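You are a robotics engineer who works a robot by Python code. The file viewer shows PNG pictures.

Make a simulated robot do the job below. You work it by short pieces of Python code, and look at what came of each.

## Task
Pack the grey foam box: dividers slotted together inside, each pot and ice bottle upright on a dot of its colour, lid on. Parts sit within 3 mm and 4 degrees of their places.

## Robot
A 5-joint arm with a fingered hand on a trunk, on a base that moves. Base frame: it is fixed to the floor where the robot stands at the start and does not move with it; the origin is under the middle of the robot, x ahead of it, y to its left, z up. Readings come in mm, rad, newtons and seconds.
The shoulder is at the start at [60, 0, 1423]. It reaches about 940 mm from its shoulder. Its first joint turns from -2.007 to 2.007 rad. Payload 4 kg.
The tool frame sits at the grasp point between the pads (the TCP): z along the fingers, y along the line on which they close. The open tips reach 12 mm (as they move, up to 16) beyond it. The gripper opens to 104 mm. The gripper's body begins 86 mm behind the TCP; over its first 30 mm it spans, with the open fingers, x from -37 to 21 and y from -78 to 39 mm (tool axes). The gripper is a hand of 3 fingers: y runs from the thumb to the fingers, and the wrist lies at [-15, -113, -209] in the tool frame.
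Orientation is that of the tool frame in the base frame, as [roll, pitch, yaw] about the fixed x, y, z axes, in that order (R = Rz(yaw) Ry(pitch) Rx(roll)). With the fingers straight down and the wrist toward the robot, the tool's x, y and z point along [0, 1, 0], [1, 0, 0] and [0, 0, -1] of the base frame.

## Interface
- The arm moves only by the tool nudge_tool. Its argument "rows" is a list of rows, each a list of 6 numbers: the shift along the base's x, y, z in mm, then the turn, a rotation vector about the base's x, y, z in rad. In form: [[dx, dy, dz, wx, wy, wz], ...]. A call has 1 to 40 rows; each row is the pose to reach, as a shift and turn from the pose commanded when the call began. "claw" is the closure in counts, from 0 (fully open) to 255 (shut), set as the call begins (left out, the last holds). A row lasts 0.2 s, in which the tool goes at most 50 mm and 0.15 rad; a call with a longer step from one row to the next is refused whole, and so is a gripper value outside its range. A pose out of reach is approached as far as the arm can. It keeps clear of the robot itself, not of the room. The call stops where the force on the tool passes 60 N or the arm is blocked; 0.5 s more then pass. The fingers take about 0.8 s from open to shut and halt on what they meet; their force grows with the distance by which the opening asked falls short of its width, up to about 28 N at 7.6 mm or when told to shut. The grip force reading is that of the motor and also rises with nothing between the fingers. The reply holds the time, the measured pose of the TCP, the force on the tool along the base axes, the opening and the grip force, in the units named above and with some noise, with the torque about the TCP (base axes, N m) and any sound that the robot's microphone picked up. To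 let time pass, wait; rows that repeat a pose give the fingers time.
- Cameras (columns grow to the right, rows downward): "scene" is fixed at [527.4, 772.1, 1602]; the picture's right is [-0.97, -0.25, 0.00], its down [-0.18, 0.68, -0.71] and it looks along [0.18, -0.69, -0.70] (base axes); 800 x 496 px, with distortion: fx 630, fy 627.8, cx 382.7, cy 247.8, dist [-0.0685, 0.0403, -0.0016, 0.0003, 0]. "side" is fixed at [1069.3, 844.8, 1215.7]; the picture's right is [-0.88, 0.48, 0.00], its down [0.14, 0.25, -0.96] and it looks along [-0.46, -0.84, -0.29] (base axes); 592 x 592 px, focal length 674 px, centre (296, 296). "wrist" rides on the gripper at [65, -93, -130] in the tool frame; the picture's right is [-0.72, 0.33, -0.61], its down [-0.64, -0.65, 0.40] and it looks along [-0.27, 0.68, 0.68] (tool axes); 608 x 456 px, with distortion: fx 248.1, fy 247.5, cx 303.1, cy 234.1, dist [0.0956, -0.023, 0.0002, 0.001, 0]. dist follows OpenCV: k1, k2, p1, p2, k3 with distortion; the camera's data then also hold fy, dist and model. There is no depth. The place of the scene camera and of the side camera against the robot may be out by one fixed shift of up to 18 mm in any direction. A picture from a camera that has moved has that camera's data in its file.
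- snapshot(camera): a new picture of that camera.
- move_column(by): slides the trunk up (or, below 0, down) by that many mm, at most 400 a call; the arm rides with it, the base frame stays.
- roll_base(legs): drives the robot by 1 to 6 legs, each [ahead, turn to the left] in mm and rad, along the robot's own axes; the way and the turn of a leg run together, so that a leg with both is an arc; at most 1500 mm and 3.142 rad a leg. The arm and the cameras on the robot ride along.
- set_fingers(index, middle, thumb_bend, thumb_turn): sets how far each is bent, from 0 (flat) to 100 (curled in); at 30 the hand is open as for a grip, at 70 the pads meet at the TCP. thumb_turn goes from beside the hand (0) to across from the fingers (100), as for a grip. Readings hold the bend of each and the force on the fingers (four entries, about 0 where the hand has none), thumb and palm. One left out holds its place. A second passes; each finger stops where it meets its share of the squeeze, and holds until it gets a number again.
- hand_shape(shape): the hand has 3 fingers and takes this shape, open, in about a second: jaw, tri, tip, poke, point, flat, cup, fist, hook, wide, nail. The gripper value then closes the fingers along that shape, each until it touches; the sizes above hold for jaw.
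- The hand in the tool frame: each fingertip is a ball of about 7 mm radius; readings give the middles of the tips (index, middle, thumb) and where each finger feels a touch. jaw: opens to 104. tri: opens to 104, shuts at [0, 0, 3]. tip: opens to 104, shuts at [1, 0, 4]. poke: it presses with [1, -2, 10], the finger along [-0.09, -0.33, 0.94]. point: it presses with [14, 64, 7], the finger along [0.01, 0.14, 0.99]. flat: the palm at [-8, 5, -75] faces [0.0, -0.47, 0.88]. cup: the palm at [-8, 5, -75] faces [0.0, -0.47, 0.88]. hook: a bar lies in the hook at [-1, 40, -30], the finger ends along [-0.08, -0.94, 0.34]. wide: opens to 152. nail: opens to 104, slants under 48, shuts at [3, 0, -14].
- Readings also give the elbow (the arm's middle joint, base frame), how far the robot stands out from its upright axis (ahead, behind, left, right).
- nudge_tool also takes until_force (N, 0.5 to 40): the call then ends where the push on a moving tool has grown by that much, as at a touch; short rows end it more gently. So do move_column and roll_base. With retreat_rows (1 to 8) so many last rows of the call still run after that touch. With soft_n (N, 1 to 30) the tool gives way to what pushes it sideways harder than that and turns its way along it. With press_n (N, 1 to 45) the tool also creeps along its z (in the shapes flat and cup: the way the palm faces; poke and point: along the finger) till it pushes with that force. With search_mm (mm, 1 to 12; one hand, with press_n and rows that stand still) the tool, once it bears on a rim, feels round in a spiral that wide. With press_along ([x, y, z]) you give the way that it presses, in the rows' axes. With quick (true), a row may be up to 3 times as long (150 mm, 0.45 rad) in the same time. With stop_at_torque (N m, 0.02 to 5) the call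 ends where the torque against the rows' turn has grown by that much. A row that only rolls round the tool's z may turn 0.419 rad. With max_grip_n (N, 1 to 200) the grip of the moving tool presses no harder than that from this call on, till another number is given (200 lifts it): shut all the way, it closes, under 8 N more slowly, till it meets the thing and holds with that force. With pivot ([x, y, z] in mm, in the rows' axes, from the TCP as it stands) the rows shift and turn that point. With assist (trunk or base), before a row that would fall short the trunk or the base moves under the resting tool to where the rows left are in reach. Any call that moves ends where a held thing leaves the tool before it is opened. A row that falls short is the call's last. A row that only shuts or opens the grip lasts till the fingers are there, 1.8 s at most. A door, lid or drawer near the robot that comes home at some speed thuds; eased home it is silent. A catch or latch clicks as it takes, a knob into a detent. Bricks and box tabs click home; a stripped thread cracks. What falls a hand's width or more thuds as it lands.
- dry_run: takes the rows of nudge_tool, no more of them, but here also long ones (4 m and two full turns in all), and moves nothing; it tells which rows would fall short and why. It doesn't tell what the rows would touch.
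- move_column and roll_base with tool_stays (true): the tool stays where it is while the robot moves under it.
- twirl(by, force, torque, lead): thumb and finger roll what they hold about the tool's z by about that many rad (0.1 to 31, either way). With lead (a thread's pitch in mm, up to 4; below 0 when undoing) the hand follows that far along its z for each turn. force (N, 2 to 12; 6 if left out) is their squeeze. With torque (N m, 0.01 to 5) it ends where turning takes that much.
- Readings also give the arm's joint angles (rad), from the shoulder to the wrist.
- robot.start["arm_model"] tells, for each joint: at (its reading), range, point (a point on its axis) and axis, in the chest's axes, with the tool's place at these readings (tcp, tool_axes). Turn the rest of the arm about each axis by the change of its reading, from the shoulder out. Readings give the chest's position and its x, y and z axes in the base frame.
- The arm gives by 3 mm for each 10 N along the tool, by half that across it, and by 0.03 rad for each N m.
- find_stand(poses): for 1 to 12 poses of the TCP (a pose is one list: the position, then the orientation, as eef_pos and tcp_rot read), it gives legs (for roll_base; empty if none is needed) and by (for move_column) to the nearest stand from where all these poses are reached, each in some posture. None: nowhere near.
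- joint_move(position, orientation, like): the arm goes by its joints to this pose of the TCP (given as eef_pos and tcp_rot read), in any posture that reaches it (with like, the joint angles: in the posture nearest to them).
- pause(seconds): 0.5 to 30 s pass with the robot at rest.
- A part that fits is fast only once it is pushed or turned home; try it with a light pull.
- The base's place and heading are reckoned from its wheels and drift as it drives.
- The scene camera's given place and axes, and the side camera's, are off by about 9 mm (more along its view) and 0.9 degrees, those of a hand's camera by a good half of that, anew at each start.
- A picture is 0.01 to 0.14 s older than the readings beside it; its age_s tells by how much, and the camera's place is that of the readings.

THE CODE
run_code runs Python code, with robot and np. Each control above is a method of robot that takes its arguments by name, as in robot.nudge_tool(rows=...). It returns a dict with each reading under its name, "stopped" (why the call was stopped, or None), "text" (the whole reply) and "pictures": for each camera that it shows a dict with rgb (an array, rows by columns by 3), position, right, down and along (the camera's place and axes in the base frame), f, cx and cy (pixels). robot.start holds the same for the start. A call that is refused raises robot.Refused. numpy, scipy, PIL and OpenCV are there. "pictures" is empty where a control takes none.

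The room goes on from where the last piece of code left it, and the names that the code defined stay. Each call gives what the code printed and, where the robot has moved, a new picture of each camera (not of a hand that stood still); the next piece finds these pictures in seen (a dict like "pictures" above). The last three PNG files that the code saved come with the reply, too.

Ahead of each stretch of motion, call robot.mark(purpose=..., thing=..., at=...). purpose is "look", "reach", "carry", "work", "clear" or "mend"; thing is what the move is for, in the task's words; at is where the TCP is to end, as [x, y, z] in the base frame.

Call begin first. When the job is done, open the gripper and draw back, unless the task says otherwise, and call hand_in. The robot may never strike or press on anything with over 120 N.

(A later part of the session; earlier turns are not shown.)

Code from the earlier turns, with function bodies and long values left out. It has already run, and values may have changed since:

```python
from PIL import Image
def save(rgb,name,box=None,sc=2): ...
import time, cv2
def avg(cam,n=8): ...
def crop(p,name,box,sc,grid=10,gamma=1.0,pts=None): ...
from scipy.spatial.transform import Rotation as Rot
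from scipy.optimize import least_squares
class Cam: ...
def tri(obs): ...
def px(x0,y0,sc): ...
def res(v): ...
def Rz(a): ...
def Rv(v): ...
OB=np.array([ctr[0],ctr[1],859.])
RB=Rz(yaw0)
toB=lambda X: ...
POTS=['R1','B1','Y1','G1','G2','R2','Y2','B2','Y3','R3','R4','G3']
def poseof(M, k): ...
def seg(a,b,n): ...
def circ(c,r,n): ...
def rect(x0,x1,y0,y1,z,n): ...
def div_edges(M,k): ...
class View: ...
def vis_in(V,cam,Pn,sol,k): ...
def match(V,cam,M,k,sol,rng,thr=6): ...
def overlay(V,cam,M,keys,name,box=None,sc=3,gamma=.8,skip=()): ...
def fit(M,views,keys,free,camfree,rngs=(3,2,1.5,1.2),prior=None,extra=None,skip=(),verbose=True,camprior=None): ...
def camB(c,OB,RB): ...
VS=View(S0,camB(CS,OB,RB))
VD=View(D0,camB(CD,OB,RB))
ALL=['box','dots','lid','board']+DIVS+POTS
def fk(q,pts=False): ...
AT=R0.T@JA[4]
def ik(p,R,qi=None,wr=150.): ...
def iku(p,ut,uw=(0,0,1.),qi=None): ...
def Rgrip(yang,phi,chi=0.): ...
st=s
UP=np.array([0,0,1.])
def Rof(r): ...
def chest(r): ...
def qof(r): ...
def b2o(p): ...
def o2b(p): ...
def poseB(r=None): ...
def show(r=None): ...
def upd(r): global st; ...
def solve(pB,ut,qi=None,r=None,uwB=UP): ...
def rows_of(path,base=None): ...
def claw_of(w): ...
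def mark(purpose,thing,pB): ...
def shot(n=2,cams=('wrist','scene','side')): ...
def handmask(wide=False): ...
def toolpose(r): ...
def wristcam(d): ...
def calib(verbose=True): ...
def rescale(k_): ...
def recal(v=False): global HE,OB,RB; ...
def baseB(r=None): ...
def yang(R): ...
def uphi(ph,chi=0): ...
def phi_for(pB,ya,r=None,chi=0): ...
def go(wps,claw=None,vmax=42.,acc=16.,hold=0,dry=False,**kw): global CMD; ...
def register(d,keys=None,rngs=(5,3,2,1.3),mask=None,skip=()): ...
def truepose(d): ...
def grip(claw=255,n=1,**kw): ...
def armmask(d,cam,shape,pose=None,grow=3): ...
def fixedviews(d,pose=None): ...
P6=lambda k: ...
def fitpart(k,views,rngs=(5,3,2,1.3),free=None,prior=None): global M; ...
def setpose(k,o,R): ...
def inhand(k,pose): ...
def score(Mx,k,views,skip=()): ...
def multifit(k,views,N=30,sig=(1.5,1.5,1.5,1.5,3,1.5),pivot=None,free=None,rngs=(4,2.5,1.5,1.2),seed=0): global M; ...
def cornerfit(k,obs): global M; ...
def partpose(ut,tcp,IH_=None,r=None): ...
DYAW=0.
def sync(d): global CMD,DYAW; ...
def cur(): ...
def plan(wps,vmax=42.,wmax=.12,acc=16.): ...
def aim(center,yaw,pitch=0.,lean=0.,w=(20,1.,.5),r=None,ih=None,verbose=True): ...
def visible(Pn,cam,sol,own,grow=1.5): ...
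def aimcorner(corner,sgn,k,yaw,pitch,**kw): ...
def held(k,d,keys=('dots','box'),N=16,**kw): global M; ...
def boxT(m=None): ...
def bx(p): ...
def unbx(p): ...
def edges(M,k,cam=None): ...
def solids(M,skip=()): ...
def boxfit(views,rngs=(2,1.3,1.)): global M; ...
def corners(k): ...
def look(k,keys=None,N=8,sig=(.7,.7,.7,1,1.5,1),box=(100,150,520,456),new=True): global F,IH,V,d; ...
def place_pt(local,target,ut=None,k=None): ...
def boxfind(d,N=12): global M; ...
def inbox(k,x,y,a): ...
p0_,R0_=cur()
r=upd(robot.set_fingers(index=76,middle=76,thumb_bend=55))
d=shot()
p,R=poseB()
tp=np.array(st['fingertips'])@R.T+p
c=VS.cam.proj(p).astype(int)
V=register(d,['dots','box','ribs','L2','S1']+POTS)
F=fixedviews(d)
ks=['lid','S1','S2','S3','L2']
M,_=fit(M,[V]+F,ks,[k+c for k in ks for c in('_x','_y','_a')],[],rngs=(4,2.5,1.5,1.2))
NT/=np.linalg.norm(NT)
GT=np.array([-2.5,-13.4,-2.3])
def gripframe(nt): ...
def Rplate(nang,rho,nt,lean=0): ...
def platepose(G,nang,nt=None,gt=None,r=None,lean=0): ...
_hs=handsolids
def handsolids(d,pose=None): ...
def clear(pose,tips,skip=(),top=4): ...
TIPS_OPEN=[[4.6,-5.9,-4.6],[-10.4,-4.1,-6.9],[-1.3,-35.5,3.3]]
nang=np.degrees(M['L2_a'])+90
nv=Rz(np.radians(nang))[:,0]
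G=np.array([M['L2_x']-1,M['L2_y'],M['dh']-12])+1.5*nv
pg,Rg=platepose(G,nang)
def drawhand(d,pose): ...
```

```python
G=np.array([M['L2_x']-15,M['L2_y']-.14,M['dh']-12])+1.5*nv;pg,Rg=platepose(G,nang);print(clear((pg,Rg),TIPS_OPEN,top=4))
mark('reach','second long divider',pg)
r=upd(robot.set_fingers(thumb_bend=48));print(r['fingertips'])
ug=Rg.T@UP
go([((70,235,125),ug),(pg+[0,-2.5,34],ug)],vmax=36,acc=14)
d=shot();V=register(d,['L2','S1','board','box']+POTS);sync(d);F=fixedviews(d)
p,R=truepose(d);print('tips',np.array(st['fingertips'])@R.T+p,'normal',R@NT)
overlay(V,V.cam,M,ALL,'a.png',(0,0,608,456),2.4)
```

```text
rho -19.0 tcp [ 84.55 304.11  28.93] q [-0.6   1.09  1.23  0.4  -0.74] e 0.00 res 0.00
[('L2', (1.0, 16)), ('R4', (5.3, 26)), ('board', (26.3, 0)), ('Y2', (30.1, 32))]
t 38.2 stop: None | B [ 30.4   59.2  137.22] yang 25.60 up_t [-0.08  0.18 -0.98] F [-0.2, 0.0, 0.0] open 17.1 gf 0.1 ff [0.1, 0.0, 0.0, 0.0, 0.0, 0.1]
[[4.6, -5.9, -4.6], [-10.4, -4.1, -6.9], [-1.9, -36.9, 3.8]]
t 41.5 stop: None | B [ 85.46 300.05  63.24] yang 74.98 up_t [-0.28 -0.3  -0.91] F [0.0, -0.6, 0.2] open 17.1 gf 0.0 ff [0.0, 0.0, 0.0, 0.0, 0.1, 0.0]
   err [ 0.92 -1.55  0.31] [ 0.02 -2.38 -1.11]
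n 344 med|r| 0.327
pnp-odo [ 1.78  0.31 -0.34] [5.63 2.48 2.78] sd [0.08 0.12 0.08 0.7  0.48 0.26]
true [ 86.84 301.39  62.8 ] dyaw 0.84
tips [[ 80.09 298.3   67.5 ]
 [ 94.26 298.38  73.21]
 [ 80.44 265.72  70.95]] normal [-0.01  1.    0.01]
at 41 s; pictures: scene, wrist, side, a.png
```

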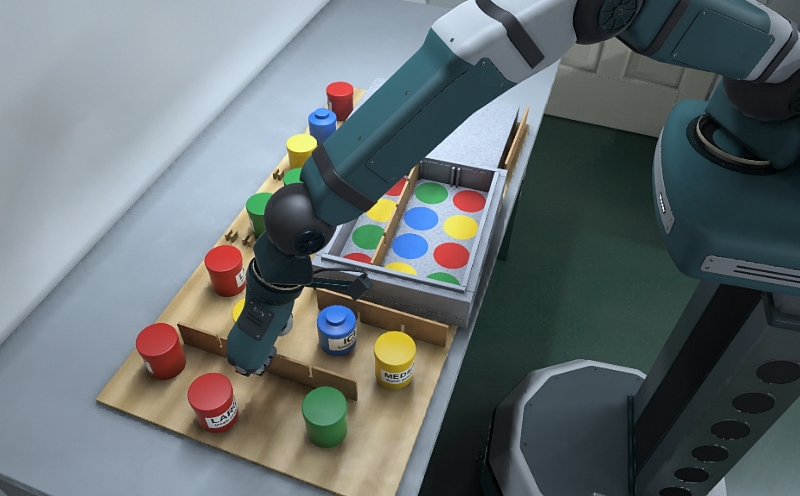

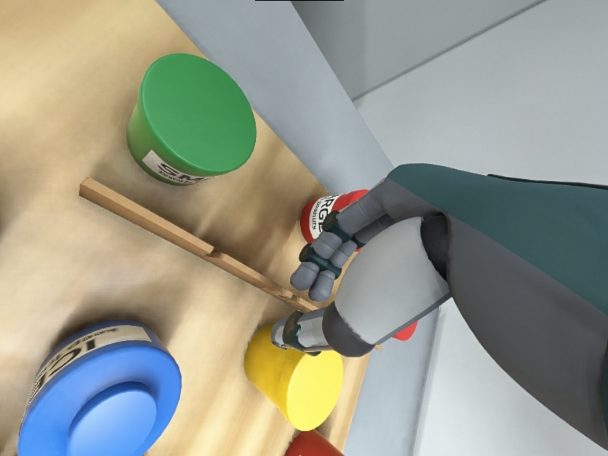

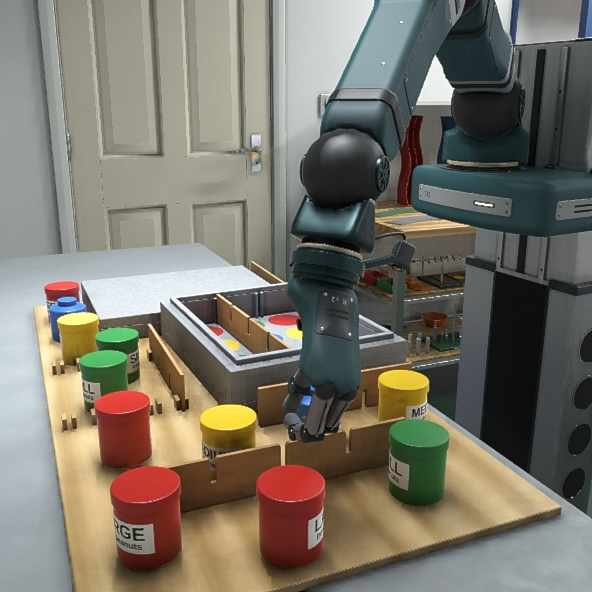

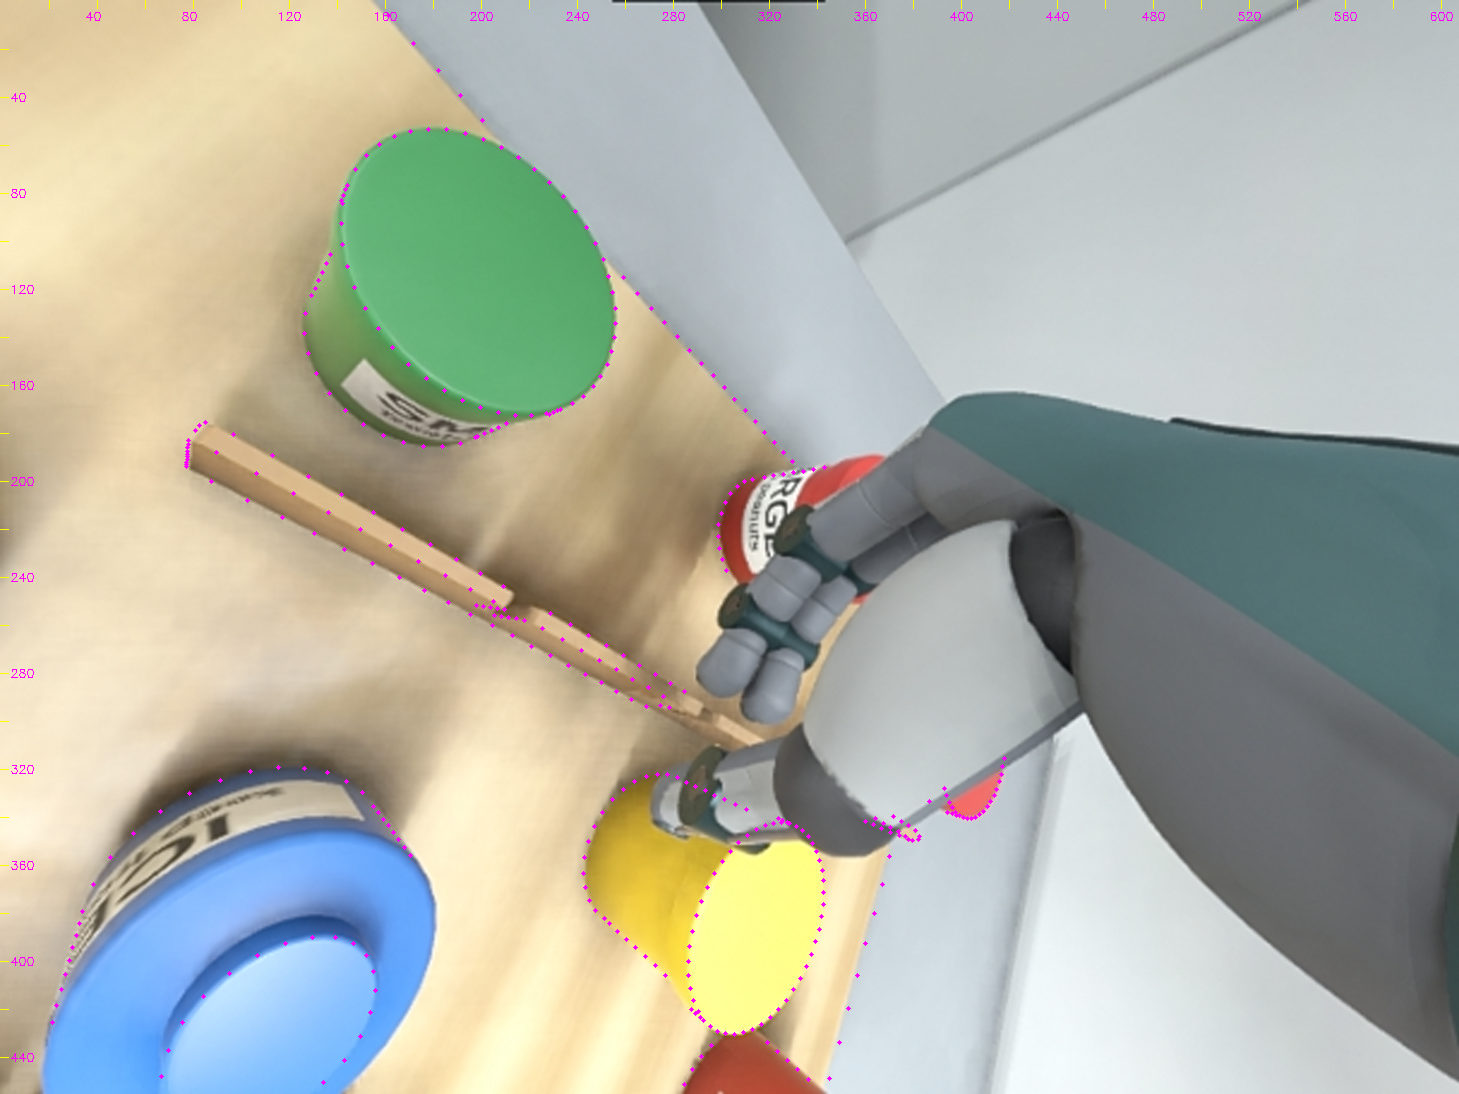

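```python
p0_,_=cur()
go([(p0_+[-1.5,5,-8],None),(p0_+[-2,5,-20],None),(p0_+[-2.2,2.6,-34],None)],vmax=14,acc=9)
r=upd(robot.set_fingers(thumb_bend=72));print(r['text'])
HM2=handmask();cv2.fillPoly(HM2.view(np.uint8),[np.array([(285,255),(283,290),(268,315),(270,350),(360,362),(400,300)],np.int32)],1);HM=HM2
d=shot();V=register(d,['board','box']+POTS);sync(d);F=fixedviews(d)
multifit('L2',[V]+F,N=16,sig=(.7,1,.5,3,3,.7));IH=inhand('L2',truepose(d));print(IH)
overlay(V,V.cam,M,['L2'],'a.png',(50,130,450,400),3.5);overlay(F[1],F[1].cam,M,['L2'],'b.png',(150,380,420,530),5)
```

```text
t 42.9 stop: None | B [ 82.89 301.77  28.93] yang 75.50 up_t [-0.28 -0.31 -0.91] F [0.6, 0.7, -0.7] open 17.1 gf 0.1 ff [0.0, 0.0, 0.0, 0.0, 0.0, 0.0]
   err [-1.75 -2.22  0.13] [-6.42 -1.33 15.45]
t 44.0 stop: None | B [ 82.74 302.15  31.03] yang 75.73 up_t [-0.28 -0.3  -0.91] F [0.4, -0.9, 2.8] open 0.1 gf 26.0 ff [9.1, 16.4, 0.0, 0.0, 26.7, 0.0]
time: 44.0
eef_pos: [787.2, 366.2, 890.5]
tcp_rot: [-2.818, 0.283, 2.874]
force: [0.4, -0.9, 2.8]
mean force: [-0.17, -0.11, 2.29]
torque: [-0.07, 0.08, 0.19]
opening: 0.1
gripper_force: 26.0
shape: fingers
bend: [75.0, 74.0, 70.0, 100.0]
finger forces: [9.1, 16.4, 0.0, 0.0, 26.7, 0.0]
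fingertips: [[4.8, -4.7, -4.4], [-10.7, 0.8, -4.9], [-2.0, -14.1, 3.2]]
touch: [[3.8, -8.1, -3.8], [-15.5, -4.0, 0.2], [-0.8, -9.3, 1.2]]
joint angles: [-0.602, 1.086, 0.0, 1.236, 0.0, 0.396, -0.747]
elbow: [489.9, 178.1, 1332.4]
trunk travel left (down, up): [-721.0, 269.0]
robot x, y, heading: [174.8, -2.2, -0.002]
stands out: [651.0, 286.0, 438.0, 326.0]
chest position: [171.2, 0.9, 1207.2]
chest axes: [[1.0, 0.0024, 0.0001], [-0.0024, 1.0, 0.0], [-0.0001, 0.0, 1.0]]
n 220 med|r| 0.356
pnp-odo [ 0.98  0.7  -0.84] [8.96 1.76 3.52] sd [0.06 0.12 0.06 0.78 0.36 0.33]
true [ 83.39 304.37  30.3 ] dyaw 1.47
[ 21.69 132.84 247.  ] [ 99.84 288.72  -1.3   -0.9   -9.39  -0.5 ]
[ 19.68 131.73 249.  ] [ 99.91 288.31  -1.56  -0.73  -9.41  -0.66]
[ 10.79 125.09 254.  ] [ 99.43 288.96  -0.88  -0.93  -8.88   0.22]
[-27.68  91.12 264.  ] [100.01 289.91  -1.6   -1.53  -4.59  -1.26]
n 166 med|r| 0.23
L2 {'x': (99.73, 0.06), 'y': (288.89, 0.19), 'z': (-1.23, 0.09), 'a': (-0.98, 0.04), 'rx': (-9.43, 0.25), 'ry': (-0.51, 0.06)}
(array([-9.06, -1.19, 37.65]), array([[-0.95,  0.18, -0.24],
       [ 0.21,  0.97, -0.14],
       [ 0.21, -0.19, -0.96]]))
at 44 s; pictures: scene, wrist, side, a.png, b.png
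```

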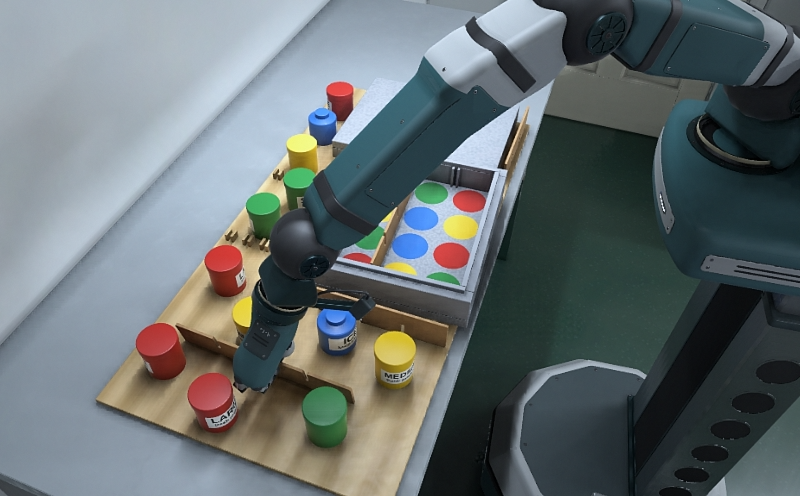

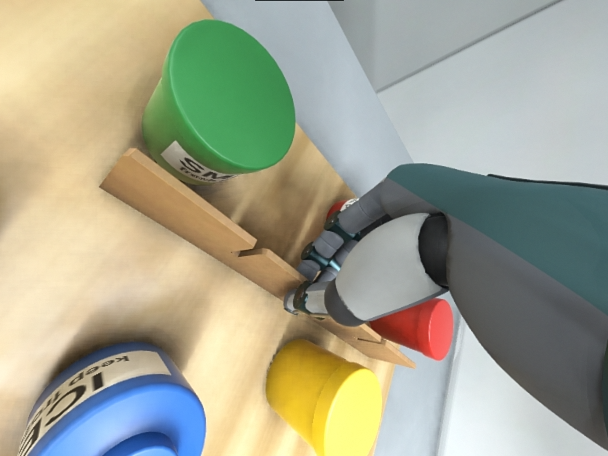

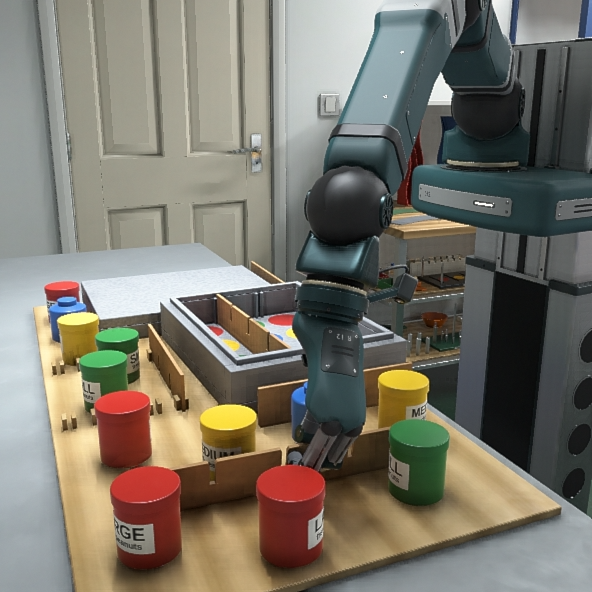

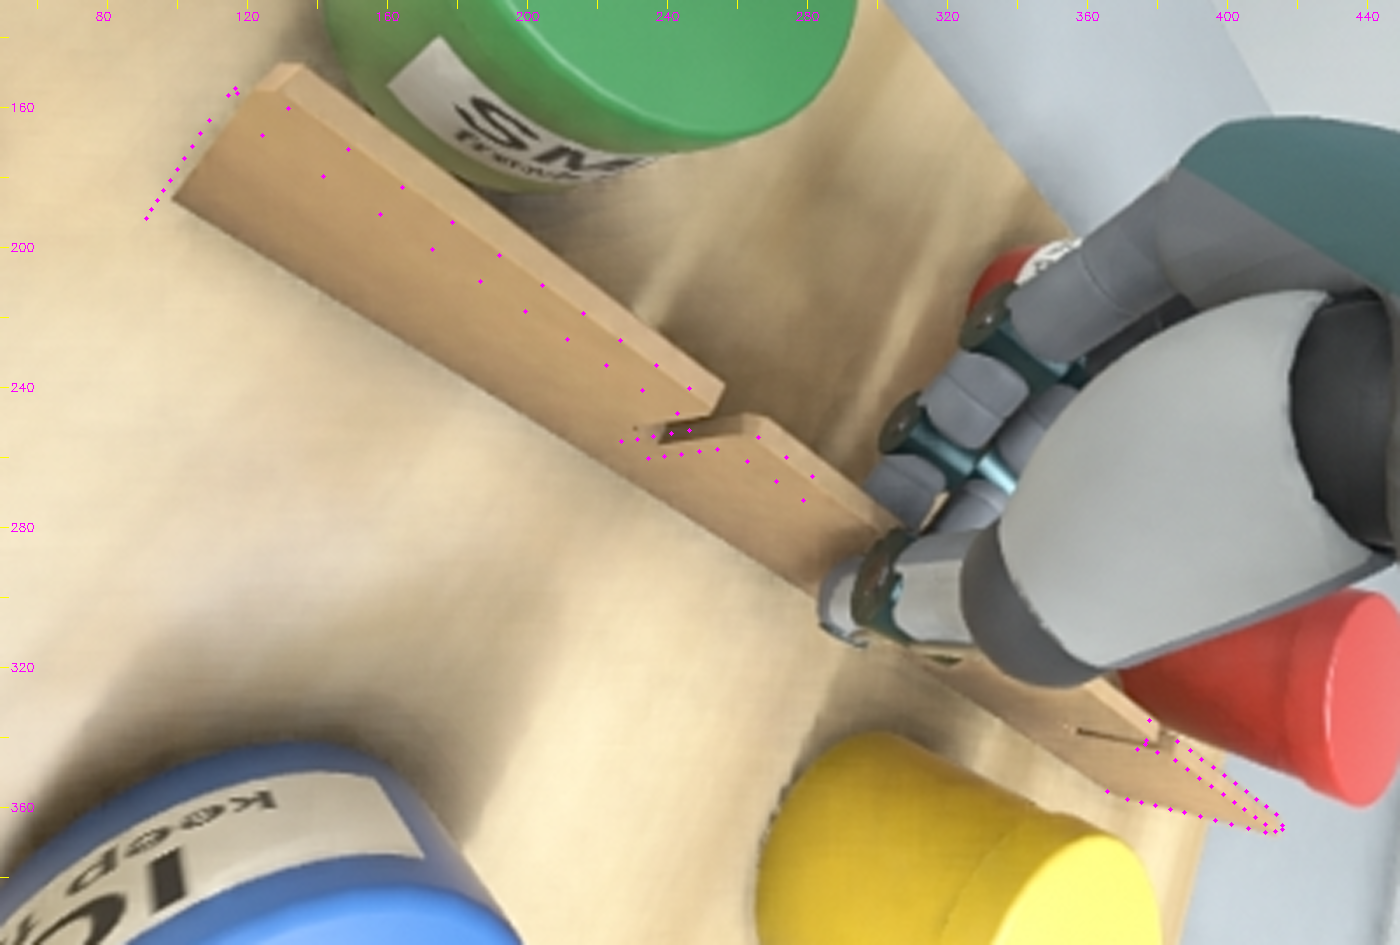

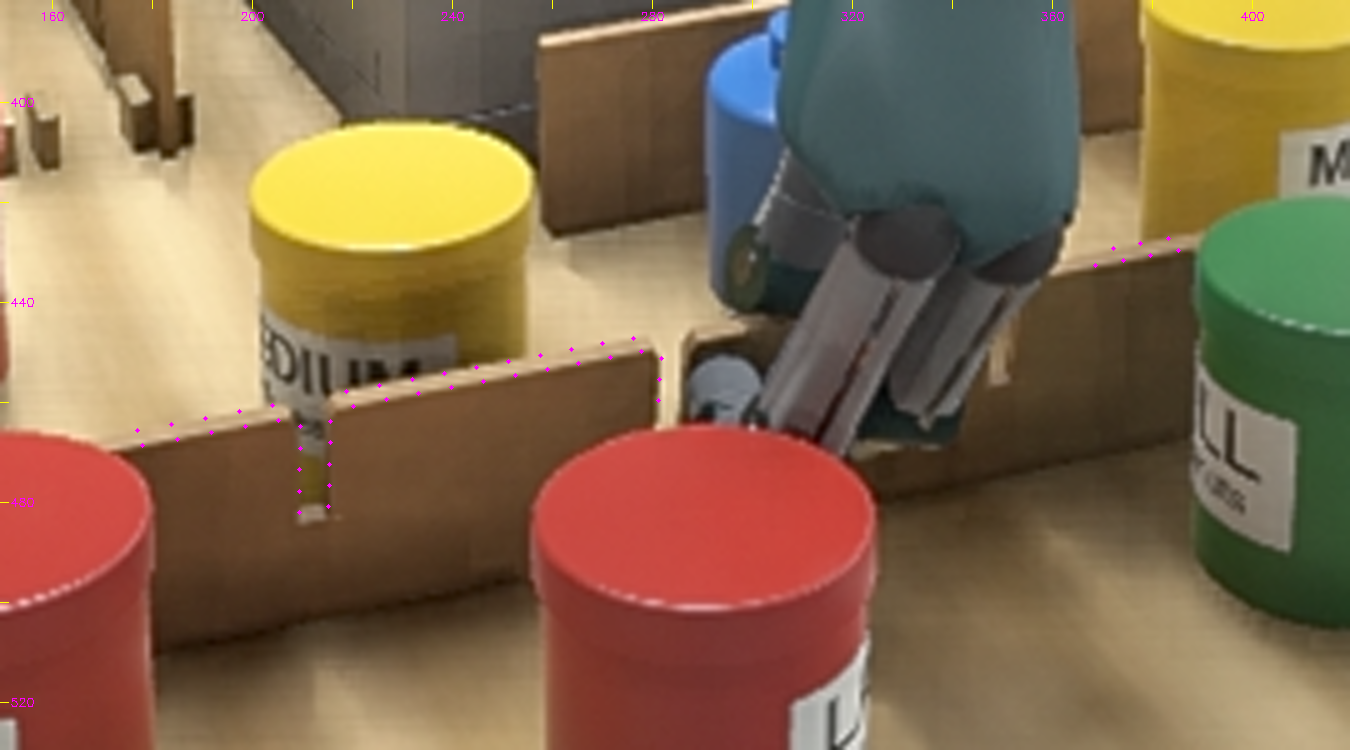

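```python
L=M['LL']/2;h=M['dh'];w=px(50,130,3.5)
cornerfit('L2',[(V.cam,(-L,-2,h),w(258,90)),(V.cam,(-L,-2,0),w(172,198)),(V.cam,(L,-2,h),w(1275,835)),(V.cam,(-68-2.7,-2,h),w(712,412)),(F[0].cam,(L,0,h),np.array([175.5,325.5])),(F[0].cam,(-L,0,0),np.array([353.,402.]))])
multifit('L2',[V]+F,N=6,sig=(.5,.5,.5,.7,1.5,.5));IH=inhand('L2',truepose(d));print(IH)
p0_,R0_=cur();mark('carry','second long divider',p0_+[-10,-15,140])
go([(p0_+[0,0,50],None),(p0_+[0,0,100],None),(p0_+[-10,-15,140],None)],vmax=30,acc=10,hold=1)
look('L2',keys=['dots','box','S1']+POTS,sig=(1,1,1,2,2,2),box=(30,100,480,420));print(st['fingertips'],IH)
```

```text
corner res [-0.24 -0.76  0.14  0.68 -0.49 -0.69  0.5   0.99 -0.66 -1.27  0.75  1.55]
[100.92 219.27 263.  ] [100.13 291.18  -0.34  -1.87  -8.95  -0.06]
[100.91 219.26 263.  ] [100.13 291.18  -0.34  -1.87  -8.95  -0.06]
[100.2  218.55 263.  ] [100.13 291.18  -0.33  -1.86  -8.95  -0.07]
[ 99.94 218.29 263.  ] [100.13 291.18  -0.34  -1.87  -8.94  -0.06]
n 243 med|r| 0.155
L2 {'x': (100.14, 0.04), 'y': (291.18, 0.06), 'z': (-0.33, 0.07), 'a': (-1.86, 0.02), 'rx': (-8.96, 0.08), 'ry': (-0.07, 0.05)}
(array([-9.36,  0.76, 36.11]), array([[-0.95,  0.16, -0.25],
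       [ 0.2 ,  0.97, -0.15],
       [ 0.22, -0.19, -0.96]]))
t 46.0 stop: None | B [ 71.48 288.34 168.02] yang 75.03 up_t [-0.28 -0.3  -0.91] F [0.1, 0.2, 0.3] open 0.4 gf 25.4 ff [12.7, 12.5, 0.1, 0.0, 25.8, 0.1]
   err [-1.91 -1.03 -2.27] [-5.38 -3.21 17.84]
box -11.17 -24.02 3.05
n 380 med|r| 0.228
pnp-odo [0.92 0.33 1.13] [0.82 0.38 2.42] sd [0.2  0.2  0.17 0.7  0.75 0.28]
score 340/400 after 13
n 381 med|r| 0.159
L2 {'x': (88.5, 0.04), 'y': (273.26, 0.05), 'z': (139.08, 0.04), 'a': (-12.54, 0.02), 'rx': (-5.79, 0.08), 'ry': (-3.28, 0.03)}
true [ 72.27 289.05 169.14] dyaw 0.43
in box: bottom [-12.73 326.5  131.52] [243.42 256.61 146.64] top [-14.06 331.88 179.01] [242.08 261.98 194.14]
[[4.8, -4.7, -4.4], [-10.4, -2.7, -5.6], [-0.2, -15.4, 5.0]] (array([-9.43, -1.56, 36.4 ]), array([[-0.97, -0.02, -0.23],
       [ 0.03,  0.98, -0.21],
       [ 0.23, -0.21, -0.95]]))
at 46 s; pictures: scene, wrist, side, a.png
```

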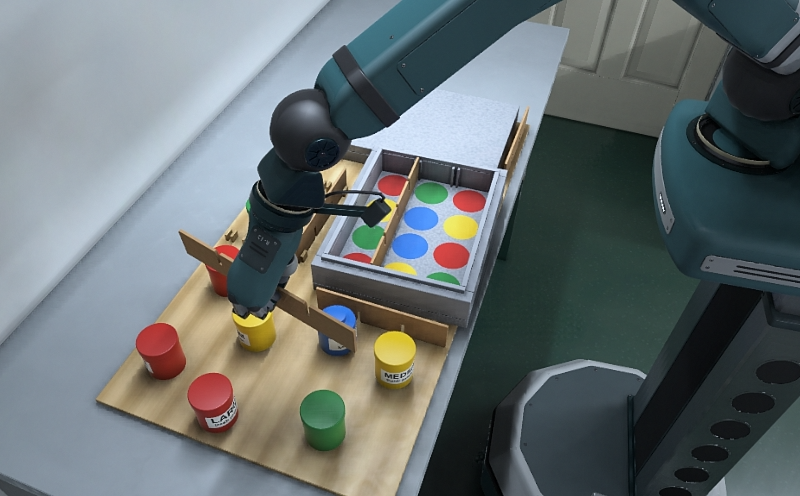

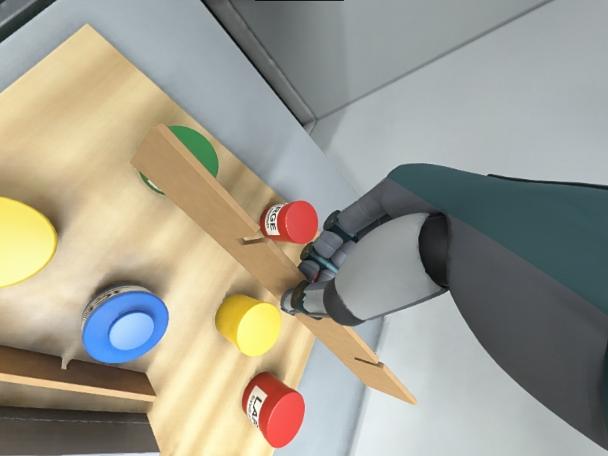

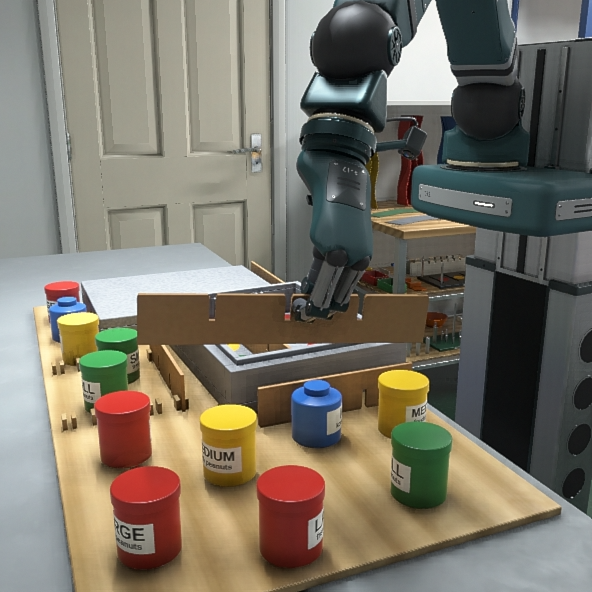

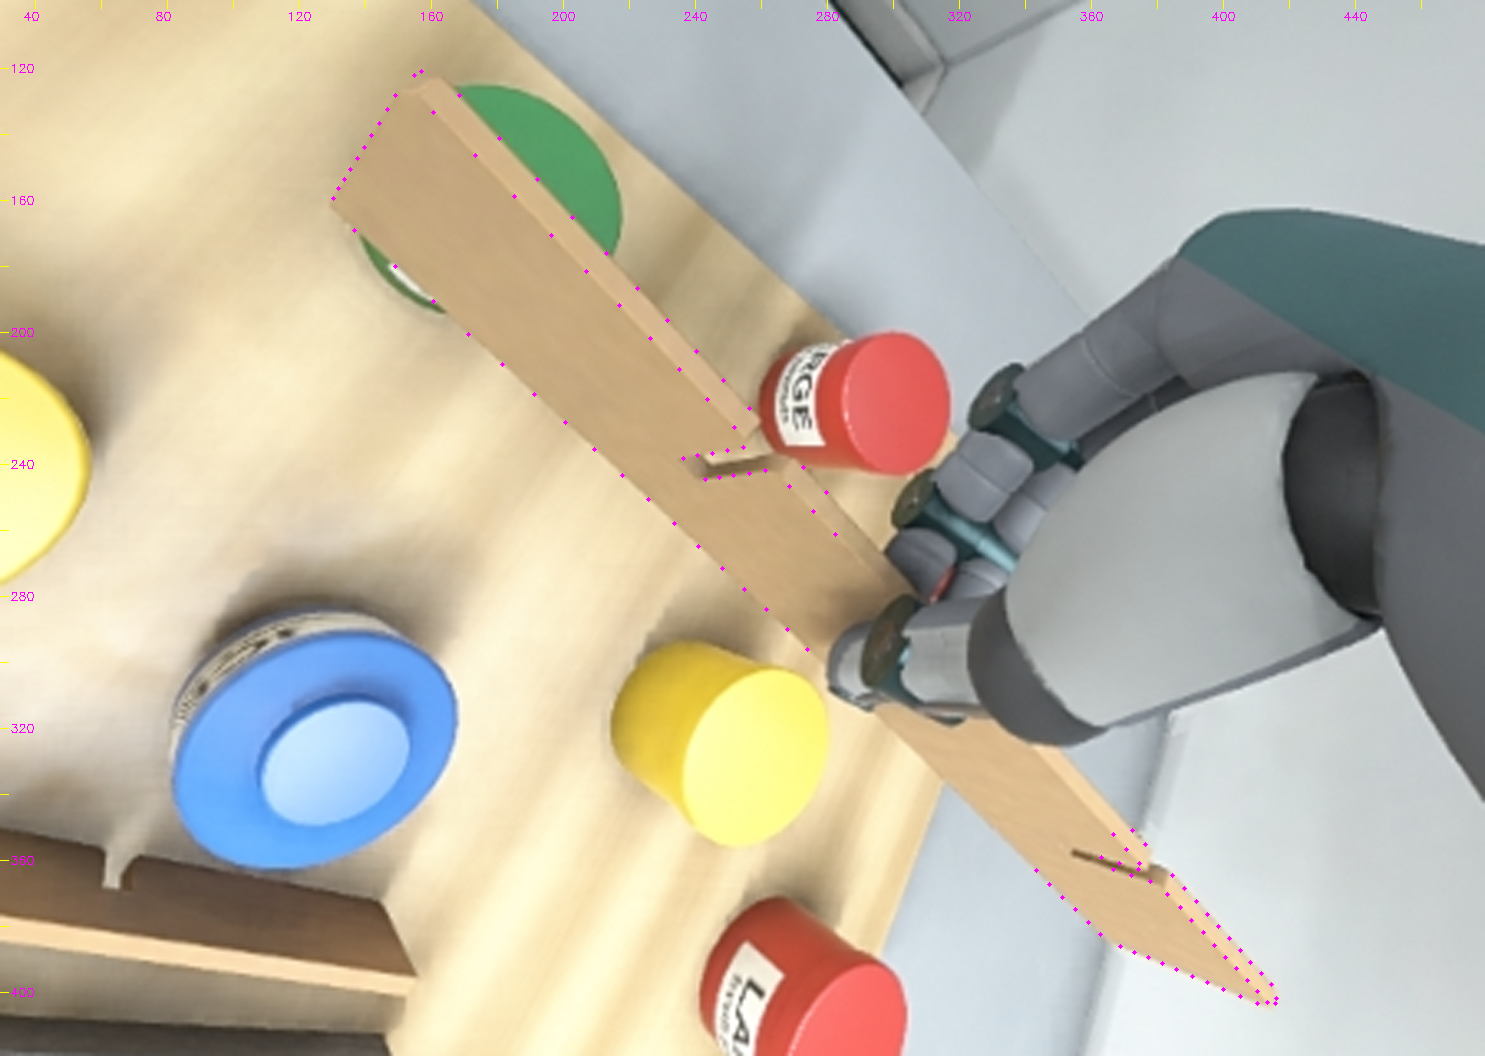

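```python
def virt(X,Y,hd,z=None):
    c=b2o((X,Y,0));c[2]=z or st['chest position'][2];R=RB@Rz(np.radians(hd));return {'chest position':c,'chest axes':R.T}
def needpsi(yaw,pitch=0,lean=0,ih=None):
    ih=ih or IH;Rp=Rz(np.radians(yaw))@Rv([np.radians(lean),0,0])@Rv([0,np.radians(pitch),0]);Rt=Rp@ih[1].T;a=Rt@AT
    return np.degrees(np.arctan2(a[1],a[0])),np.degrees(np.arccos(-a[2])),Rt
ya=-90+np.degrees(M['box_a'])
for pit in(-2.5,0,2.5):
    print(pit,[np.round(needpsi(ya,pit,le)[:2],1) for le in(-4,0,4)])
print(baseB())
for Yb in(250,300,350):
    for hd in(60,):
        rv=virt(-485,Yb,hd);print(Yb,hd,end=' ');aim(bx((-34,0,70)),ya,pitch=-2,r=rv)
```

```text
-2.5 [array([-30.1,  25.7]), array([-26.1,  29.1]), array([-23. ,  32.6])]
0 [array([-25.7,  24.4]), array([-22.,  28.]), array([-19.2,  31.6])]
2.5 [array([-20.8,  23.3]), array([-17.5,  27. ]), array([-15.1,  30.8])]
(array([-488.64, -129.54,  347.2 ]), np.float64(6.570689059991891), array([-429.04, -122.67,  347.26]))
250 60 aim tcp [-34.33  -5.7   99.9 ] lean,pitch [-5.74 -3.77] yaw err -0.00 q [ 1.65  0.62  1.94  0.15 -0.75] e 0.00
300 60 aim tcp [-33.13  -5.45  99.27] lean,pitch [-8.11 -4.12] yaw err -0.00 q [ 1.72  0.69  1.79  0.25 -0.83] e 0.00
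350 60 aim tcp [-32.13  -5.31  98.74] lean,pitch [-10.12  -4.27] yaw err -0.00 q [ 1.78  0.77  1.63  0.36 -0.9 ] e 0.00
at 46 s; pictures: none, as the robot has not moved
```

```python
mark('carry','second long divider',cur()[0])
before=(np.array(st['eef_pos']),Rof(st))
r=upd(robot.roll_base(legs=[[0,float(np.radians(92))],[272,float(np.radians(-20))]],tool_stays=True));print(r['text']);STATION=2;CMD=None
print(baseB(),np.array(r['eef_pos'])-before[0],np.degrees(Rot.from_matrix(Rof(r)@before[1].T).as_rotvec()))
print(robot.dry_run(rows=[[0,0,0,0,0,0]])['text'])
d=shot()
```

```text
t 51.0 stop: None | B [ 79.35 278.36 168.93] yang 73.22 up_t [-0.29 -0.32 -0.9 ] F [-0.6, 0.2, -0.9] open 0.4 gf 25.5 ff [12.5, 12.7, 0.1, 0.0, 25.8, 0.0]
time: 51.0
eef_pos: [781.3, 342.9, 1028.4]
tcp_rot: [-2.806, 0.292, 2.837]
force: [-0.6, 0.2, -0.9]
torque: [0.05, 0.02, -0.02]
opening: 0.4
gripper_force: 25.5
shape: fingers
bend: [75.0, 75.0, 70.0, 100.0]
finger forces: [12.5, 12.7, 0.1, 0.0, 25.8, 0.0]
fingertips: [[4.8, -4.7, -4.4], [-10.4, -2.7, -5.6], [-0.2, -15.4, 5.0]]
touch: [[6.1, -7.7, -2.4], [-5.8, -8.0, -0.2], [0.4, -11.7, 1.3]]
joint angles: [-0.054, 0.761, 0.0, 1.41, 0.0, 0.546, -0.775]
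elbow: [448.7, 158.8, 1429.0]
trunk travel left (down, up): [-721.0, 269.0]
robot x, y, heading: [173.7, 0.3, 0.484]
stands out: [748.0, 286.0, 326.0, 326.0]
chest position: [171.8, 1.0, 1207.2]
chest axes: [[0.8853, 0.465, 0.0], [-0.465, 0.8853, -0.0001], [0.0, 0.0001, 1.0]]
cut short: leg 1
(array([-488.23, -129.59,  347.2 ]), np.float64(34.13796546159236), array([-438.57,  -95.92,  347.25])) [  6.7 -10.8   0.9] [-0.97 -0.19 -1.64]
every row is in reach
fingertips at the last pose, as now bent (base frame): [[774.0, 341.0, 1032.0], [788.0, 339.0, 1038.0], [776.0, 327.0, 1029.0]]
at 51 s; pictures: scene, wrist, side
```

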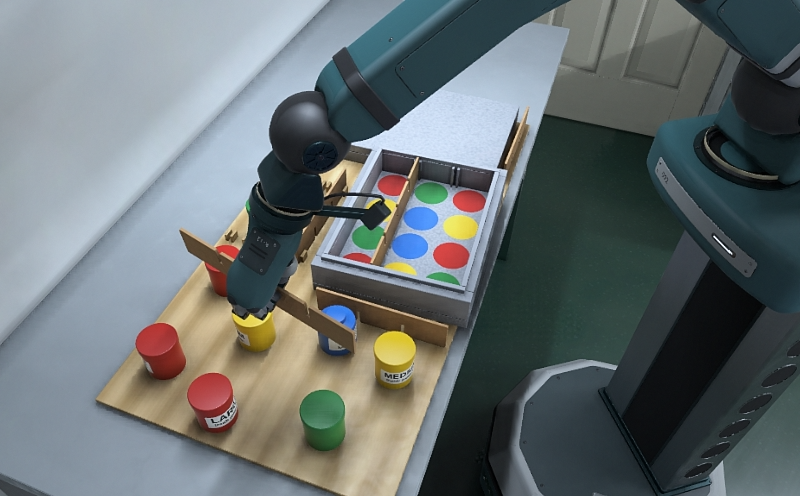

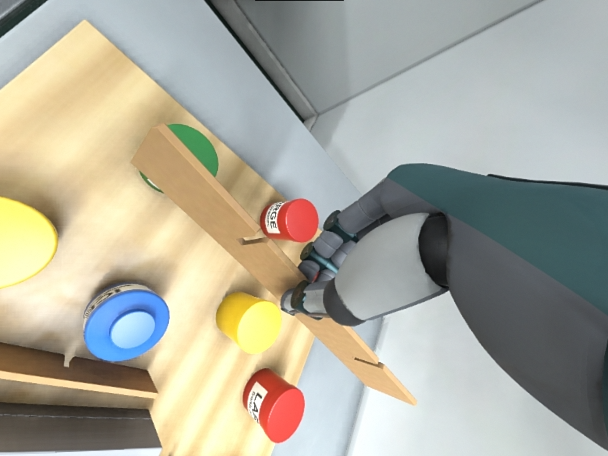

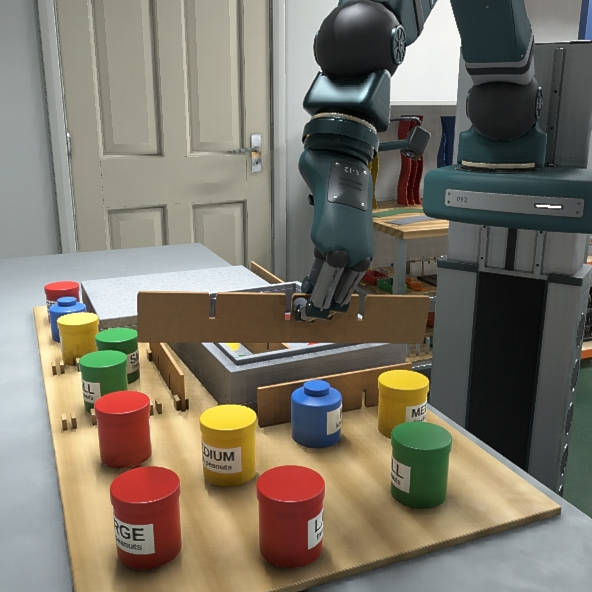

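```python
def relocate(d,keys=None,verbose=True,search=True):
    "after a drive: find the hand camera in the model and reset the odometry link"
    global OB,RB
    keys=keys or ['dots','box']+POTS;c0=wristcam(d);best=[];ctr=baseB(d['st'])[0]
    cand=[(0,0,0)]+[(a,0,0) for a in(.6,-.6,1.2,-1.2,1.8,-1.8,2.6,-2.6)]+[(a,x,y) for a in(0,.8,-.8,1.6,-1.6,2.4,-2.4) for x in(0,10,-10) for y in(0,10,-10) if x or y]
    for a,x,y in cand:
        Rr=Rz(np.radians(a));c=Cam(c0.p,ctr+Rr@(c0.pos-ctr)+[x,y,0],Rr@c0.R);Vv=View(d['wrist'],c,HM)
        try: _,cc=fit(M,[Vv],keys,[],[0],rngs=(6,4,2.5,1.5),verbose=False,camprior=.02)
        except Exception: continue
        Vv.cam=cc[0];sc=np.sum([score(M,k,[Vv]) for k in keys],0);best.append((sc[1]/max(sc[2],1),cc[0],sc[2]))
        if best[-1][0]>.72: break
    sc,c,n=max(best,key=lambda b:b[0]);Vv=View(d['wrist'],c,HM);_,cc=fit(M,[Vv],keys,[],[0],rngs=(2,1.5,1.2),verbose=False);c=cc[0];d['pnp']=c;Vv.cam=c
    p,R=truepose(d);po,Ro=toolpose(d['st']);dy=Rot.from_matrix(R@(RB.T@Ro).T).as_rotvec()
    old=o2b(po);RB=RB@Rz(-dy[2]);OBn=po-RB@p;OB=np.r_[OBn[:2],OB[2]]
    print('relocate score %.2f n %d tries %d'%(sc,n,len(best)),'shift',p-old,'rot',np.degrees(dy),'base',baseB()[0][:2],'hd %.1f'%baseB()[1]);return Vv
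p,R=poseB();setpose('L2',p+R@IH[0],R@IH[1])
M,_=fit(M,fixedviews(d,(p,R)),POTS,[k+c for k in('G3','Y2','R4','R3') for c in('_x','_y')],[],rngs=(6,3,1.5));print({k:np.array([M[k+'_x'],M[k+'_y']]) for k in('G3','Y2','R4','R3')})
V=relocate(d,['box','S1']+POTS);sync(d)
def drive_legs(b0,b1):
    "turn, arc: from pose b0 to b1 (X,Y,heading deg); forward or backward, whichever turns less"
    dx,dy=b1[0]-b0[0],b1[1]-b0[1];D=np.hypot(dx,dy);ch=np.degrees(np.arctan2(dy,dx));sg=1
    wrap=lambda a:(a+180)%360-180
    if abs(wrap(ch-b1[2]))>90: ch=wrap(ch+180);sg=-1
    h=wrap(b1[2]-ch);s_=D*(np.radians(h)/np.sin(np.radians(h)) if abs(h)>1e-6 else 1)
    return [[0.,float(np.radians(wrap(ch-h-b0[2])))],[float(sg*s_),float(np.radians(2*h))]]
def ride(tcp,ut,rv):
    "the pose, at the present stand, that becomes (tcp, ut) at stand rv"
    a,b,q,e=solve(tcp,ut,r=rv);c,Rc=chest(st);p,R=fk(q);print('ride q',q,'e',round(e,2));return o2b(c+Rc@p),ut
def arcpath(p1,u1,n=3,z=None):
    p0,R0=cur();u0=R0.T@UP;sh=baseB()[2];a0=np.arctan2(*(p0-sh)[1::-1]);a1=np.arctan2(*(p1-sh)[1::-1]);hd=np.radians(baseB()[1])
    wr=lambda a:(a-hd+np.pi)%(2*np.pi)-np.pi+hd
    a0,a1=wr(a0),wr(a1);r0=np.linalg.norm((p0-sh)[:2]);r1=np.linalg.norm((p1-sh)[:2]);out=[]
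    for t in np.arange(1,n+1)/(n+1):
        a=a0+(a1-a0)*t;rr=r0+(r1-r0)*t;out.append((np.r_[sh[:2]+rr*np.array([np.cos(a),np.sin(a)]),p0[2]+(p1[2]-p0[2])*t if z is None else z],u0+(u1-u0)*t))
    return out+[(p1,u1)]
ST=(-482,138,77.);rv=virt(*ST);tcp,ut=aim(bx((-34,0,110)),ya,pitch=-2.5,r=rv)
p1,u1=ride(tcp,ut,rv);print(p1);b=baseB();legs=drive_legs((b[0][0],b[0][1],b[1]),ST);print(legs)
path,rows=go(arcpath(p1,u1),dry=True);print(len(rows));print(robot.dry_run(rows=rows)['text'])
```

```text
n 1287 med|r| 0.26
{'G3': array([-14.35, 348.68]), 'Y2': array([137.34, 245.82]), 'R4': array([125.85, 376.69]), 'R3': array([233.03, 333.65])}
relocate score 0.77 n 442 tries 4 shift [-7.24 10.88  0.44] rot [ 0.18 -0.01  1.16] base [-487.07 -130.15] hd 35.3
true [ 72.11 289.25 169.37] dyaw 0.21
aim tcp [-37.92  -6.87 141.7 ] lean,pitch [ 1.08 -1.97] yaw err 0.00 q [ 1.77  0.41  2.16  0.05 -0.56] e 0.00
ride q [ 1.77  0.41  2.16  0.05 -0.56] e 0.0
[-251.4  -534.05  142.07]
[[0.0, 1.143759469808396], [270.14138579628855, -0.41598252192213564]]
27
every row is in reach
fingertips at the last pose, as now bent (base frame): [[353.0, -425.0, 1005.0], [344.0, -436.0, 1010.0], [340.0, -421.0, 999.0]]
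at 51 s; pictures: scene, wrist, side
```

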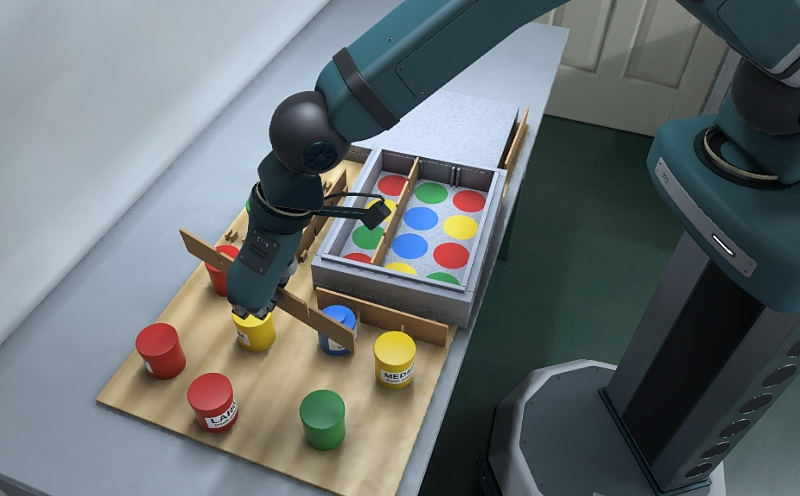

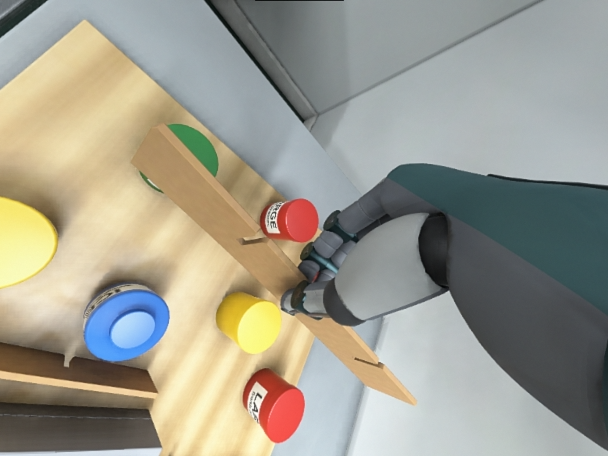

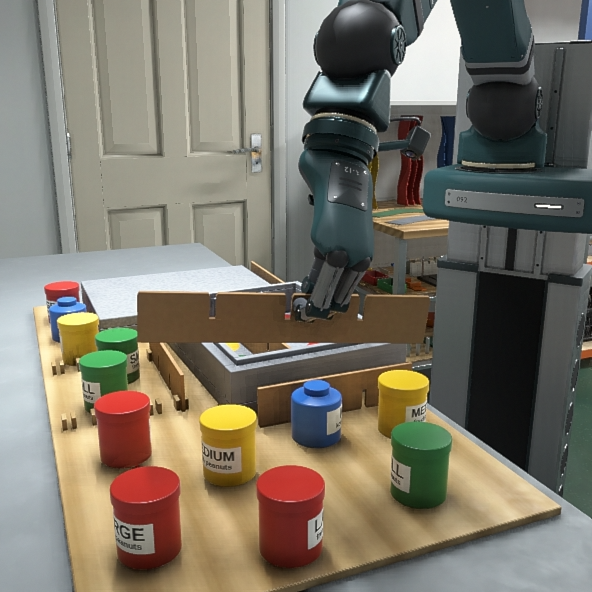

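```python
mark('carry','second long divider',tcp)
go(arcpath(p1,u1),vmax=44,acc=14)
KT=1.04
def drive(target,minturn=2.):
    global STATION,CMD,RB,OB
    b=baseB();legs=drive_legs((b[0][0],b[0][1],b[1]),target)
    if abs(legs[0][1])<np.radians(minturn): legs=[[legs[1][0],legs[1][1]+legs[0][1]]]
    return drive_raw(legs)
def drive_raw(legs):
    global STATION,CMD,RB,OB
    b=baseB();x,y,hd=b[0][0],b[0][1],np.radians(b[1])
    for s_,a in legs:
        ch=s_*(np.sinc(a/2/np.pi));x+=ch*np.cos(hd+a/2);y+=ch*np.sin(hd+a/2);hd+=a
    print('legs',[(round(s_),round(np.degrees(a),1)) for s_,a in legs])
    r=upd(robot.roll_base(legs=[[float(s_),float(a/KT)] for s_,a in legs]));STATION+=1;CMD=None
    b=baseB();print('odo base',b[0][:2],b[1],'expected',x,y,np.degrees(hd))
    if r['stopped'] is None and 'cut short' not in r['text']:
        c,Rc=chest(r);RB=RB@Rz(np.radians(b[1])-hd);OB=np.r_[(c-RB@np.array([x,y,0]))[:2],OB[2]]
    return r
r=drive(ST);d=shot()
p,R=poseB();setpose('L2',p+R@IH[0],R@IH[1]);V=relocate(d,['dots','box','L1','S1']+POTS)
look('L2',keys=['dots','box','ribs','L1'],sig=(1,1,1,2,2,2),box=(30,100,480,420),new=False)
```

```text
t 57.5 stop: None | B [-251.44 -537.04  140.7 ] yang -40.58 up_t [-0.26 -0.19 -0.95] F [0.0, 0.5, 0.1] open 0.3 gf 25.6 ff [12.2, 13.0, 0.1, 0.1, 25.5, 0.0]
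   err [-0.04 -3.   -1.37] [-1.04  1.06  2.27]
legs [(0, np.float64(65.5)), (270, np.float64(-23.8))]
t 66.3 stop: stopped in leg 2: the robot was blocked (the scanner: something stands in the base's way); the commanded pose is now the measured one | B [-26.96 -55.67 139.97] yang 2.57 up_t [-0.27 -0.19 -0.95] F [0.0, -0.1, 0.3] open 0.1 gf 25.3 ff [12.0, 12.7, 0.0, 0.0, 25.1, 0.0]
odo base [-476.81   79.75] 78.46745391234273 expected -482.00000000000006 138.0 77.00000000000001
relocate score 0.85 n 1037 tries 24 shift [-6.66 16.23  1.34] rot [0.19 0.06 2.  ] base [-487.92   80.2 ] hd 80.5
box -10.70 -23.90 3.07
n 819 med|r| 0.159
pnp-odo [0.41 0.41 1.24] [0.48 0.33 0.22] sd [0.11 0.14 0.1  0.54 0.53 0.21]
score 260/302 after 5
n 292 med|r| 0.136
L2 {'x': (-38.8, 0.05), 'y': (-59.09, 0.05), 'z': (109.99, 0.07), 'a': (-83.94, 0.02), 'rx': (1.45, 0.08), 'ry': (-2.53, 0.04)}
true [-33.24 -38.96 141.13] dyaw -0.13
in box: bottom [-36.73  99.03 104.12] [ -23.15 -166.3   115.86] top [-38.05 101.08 151.87] [ -24.47 -164.25  163.61]
at 66 s; pictures: scene, wrist, side, a.png
```

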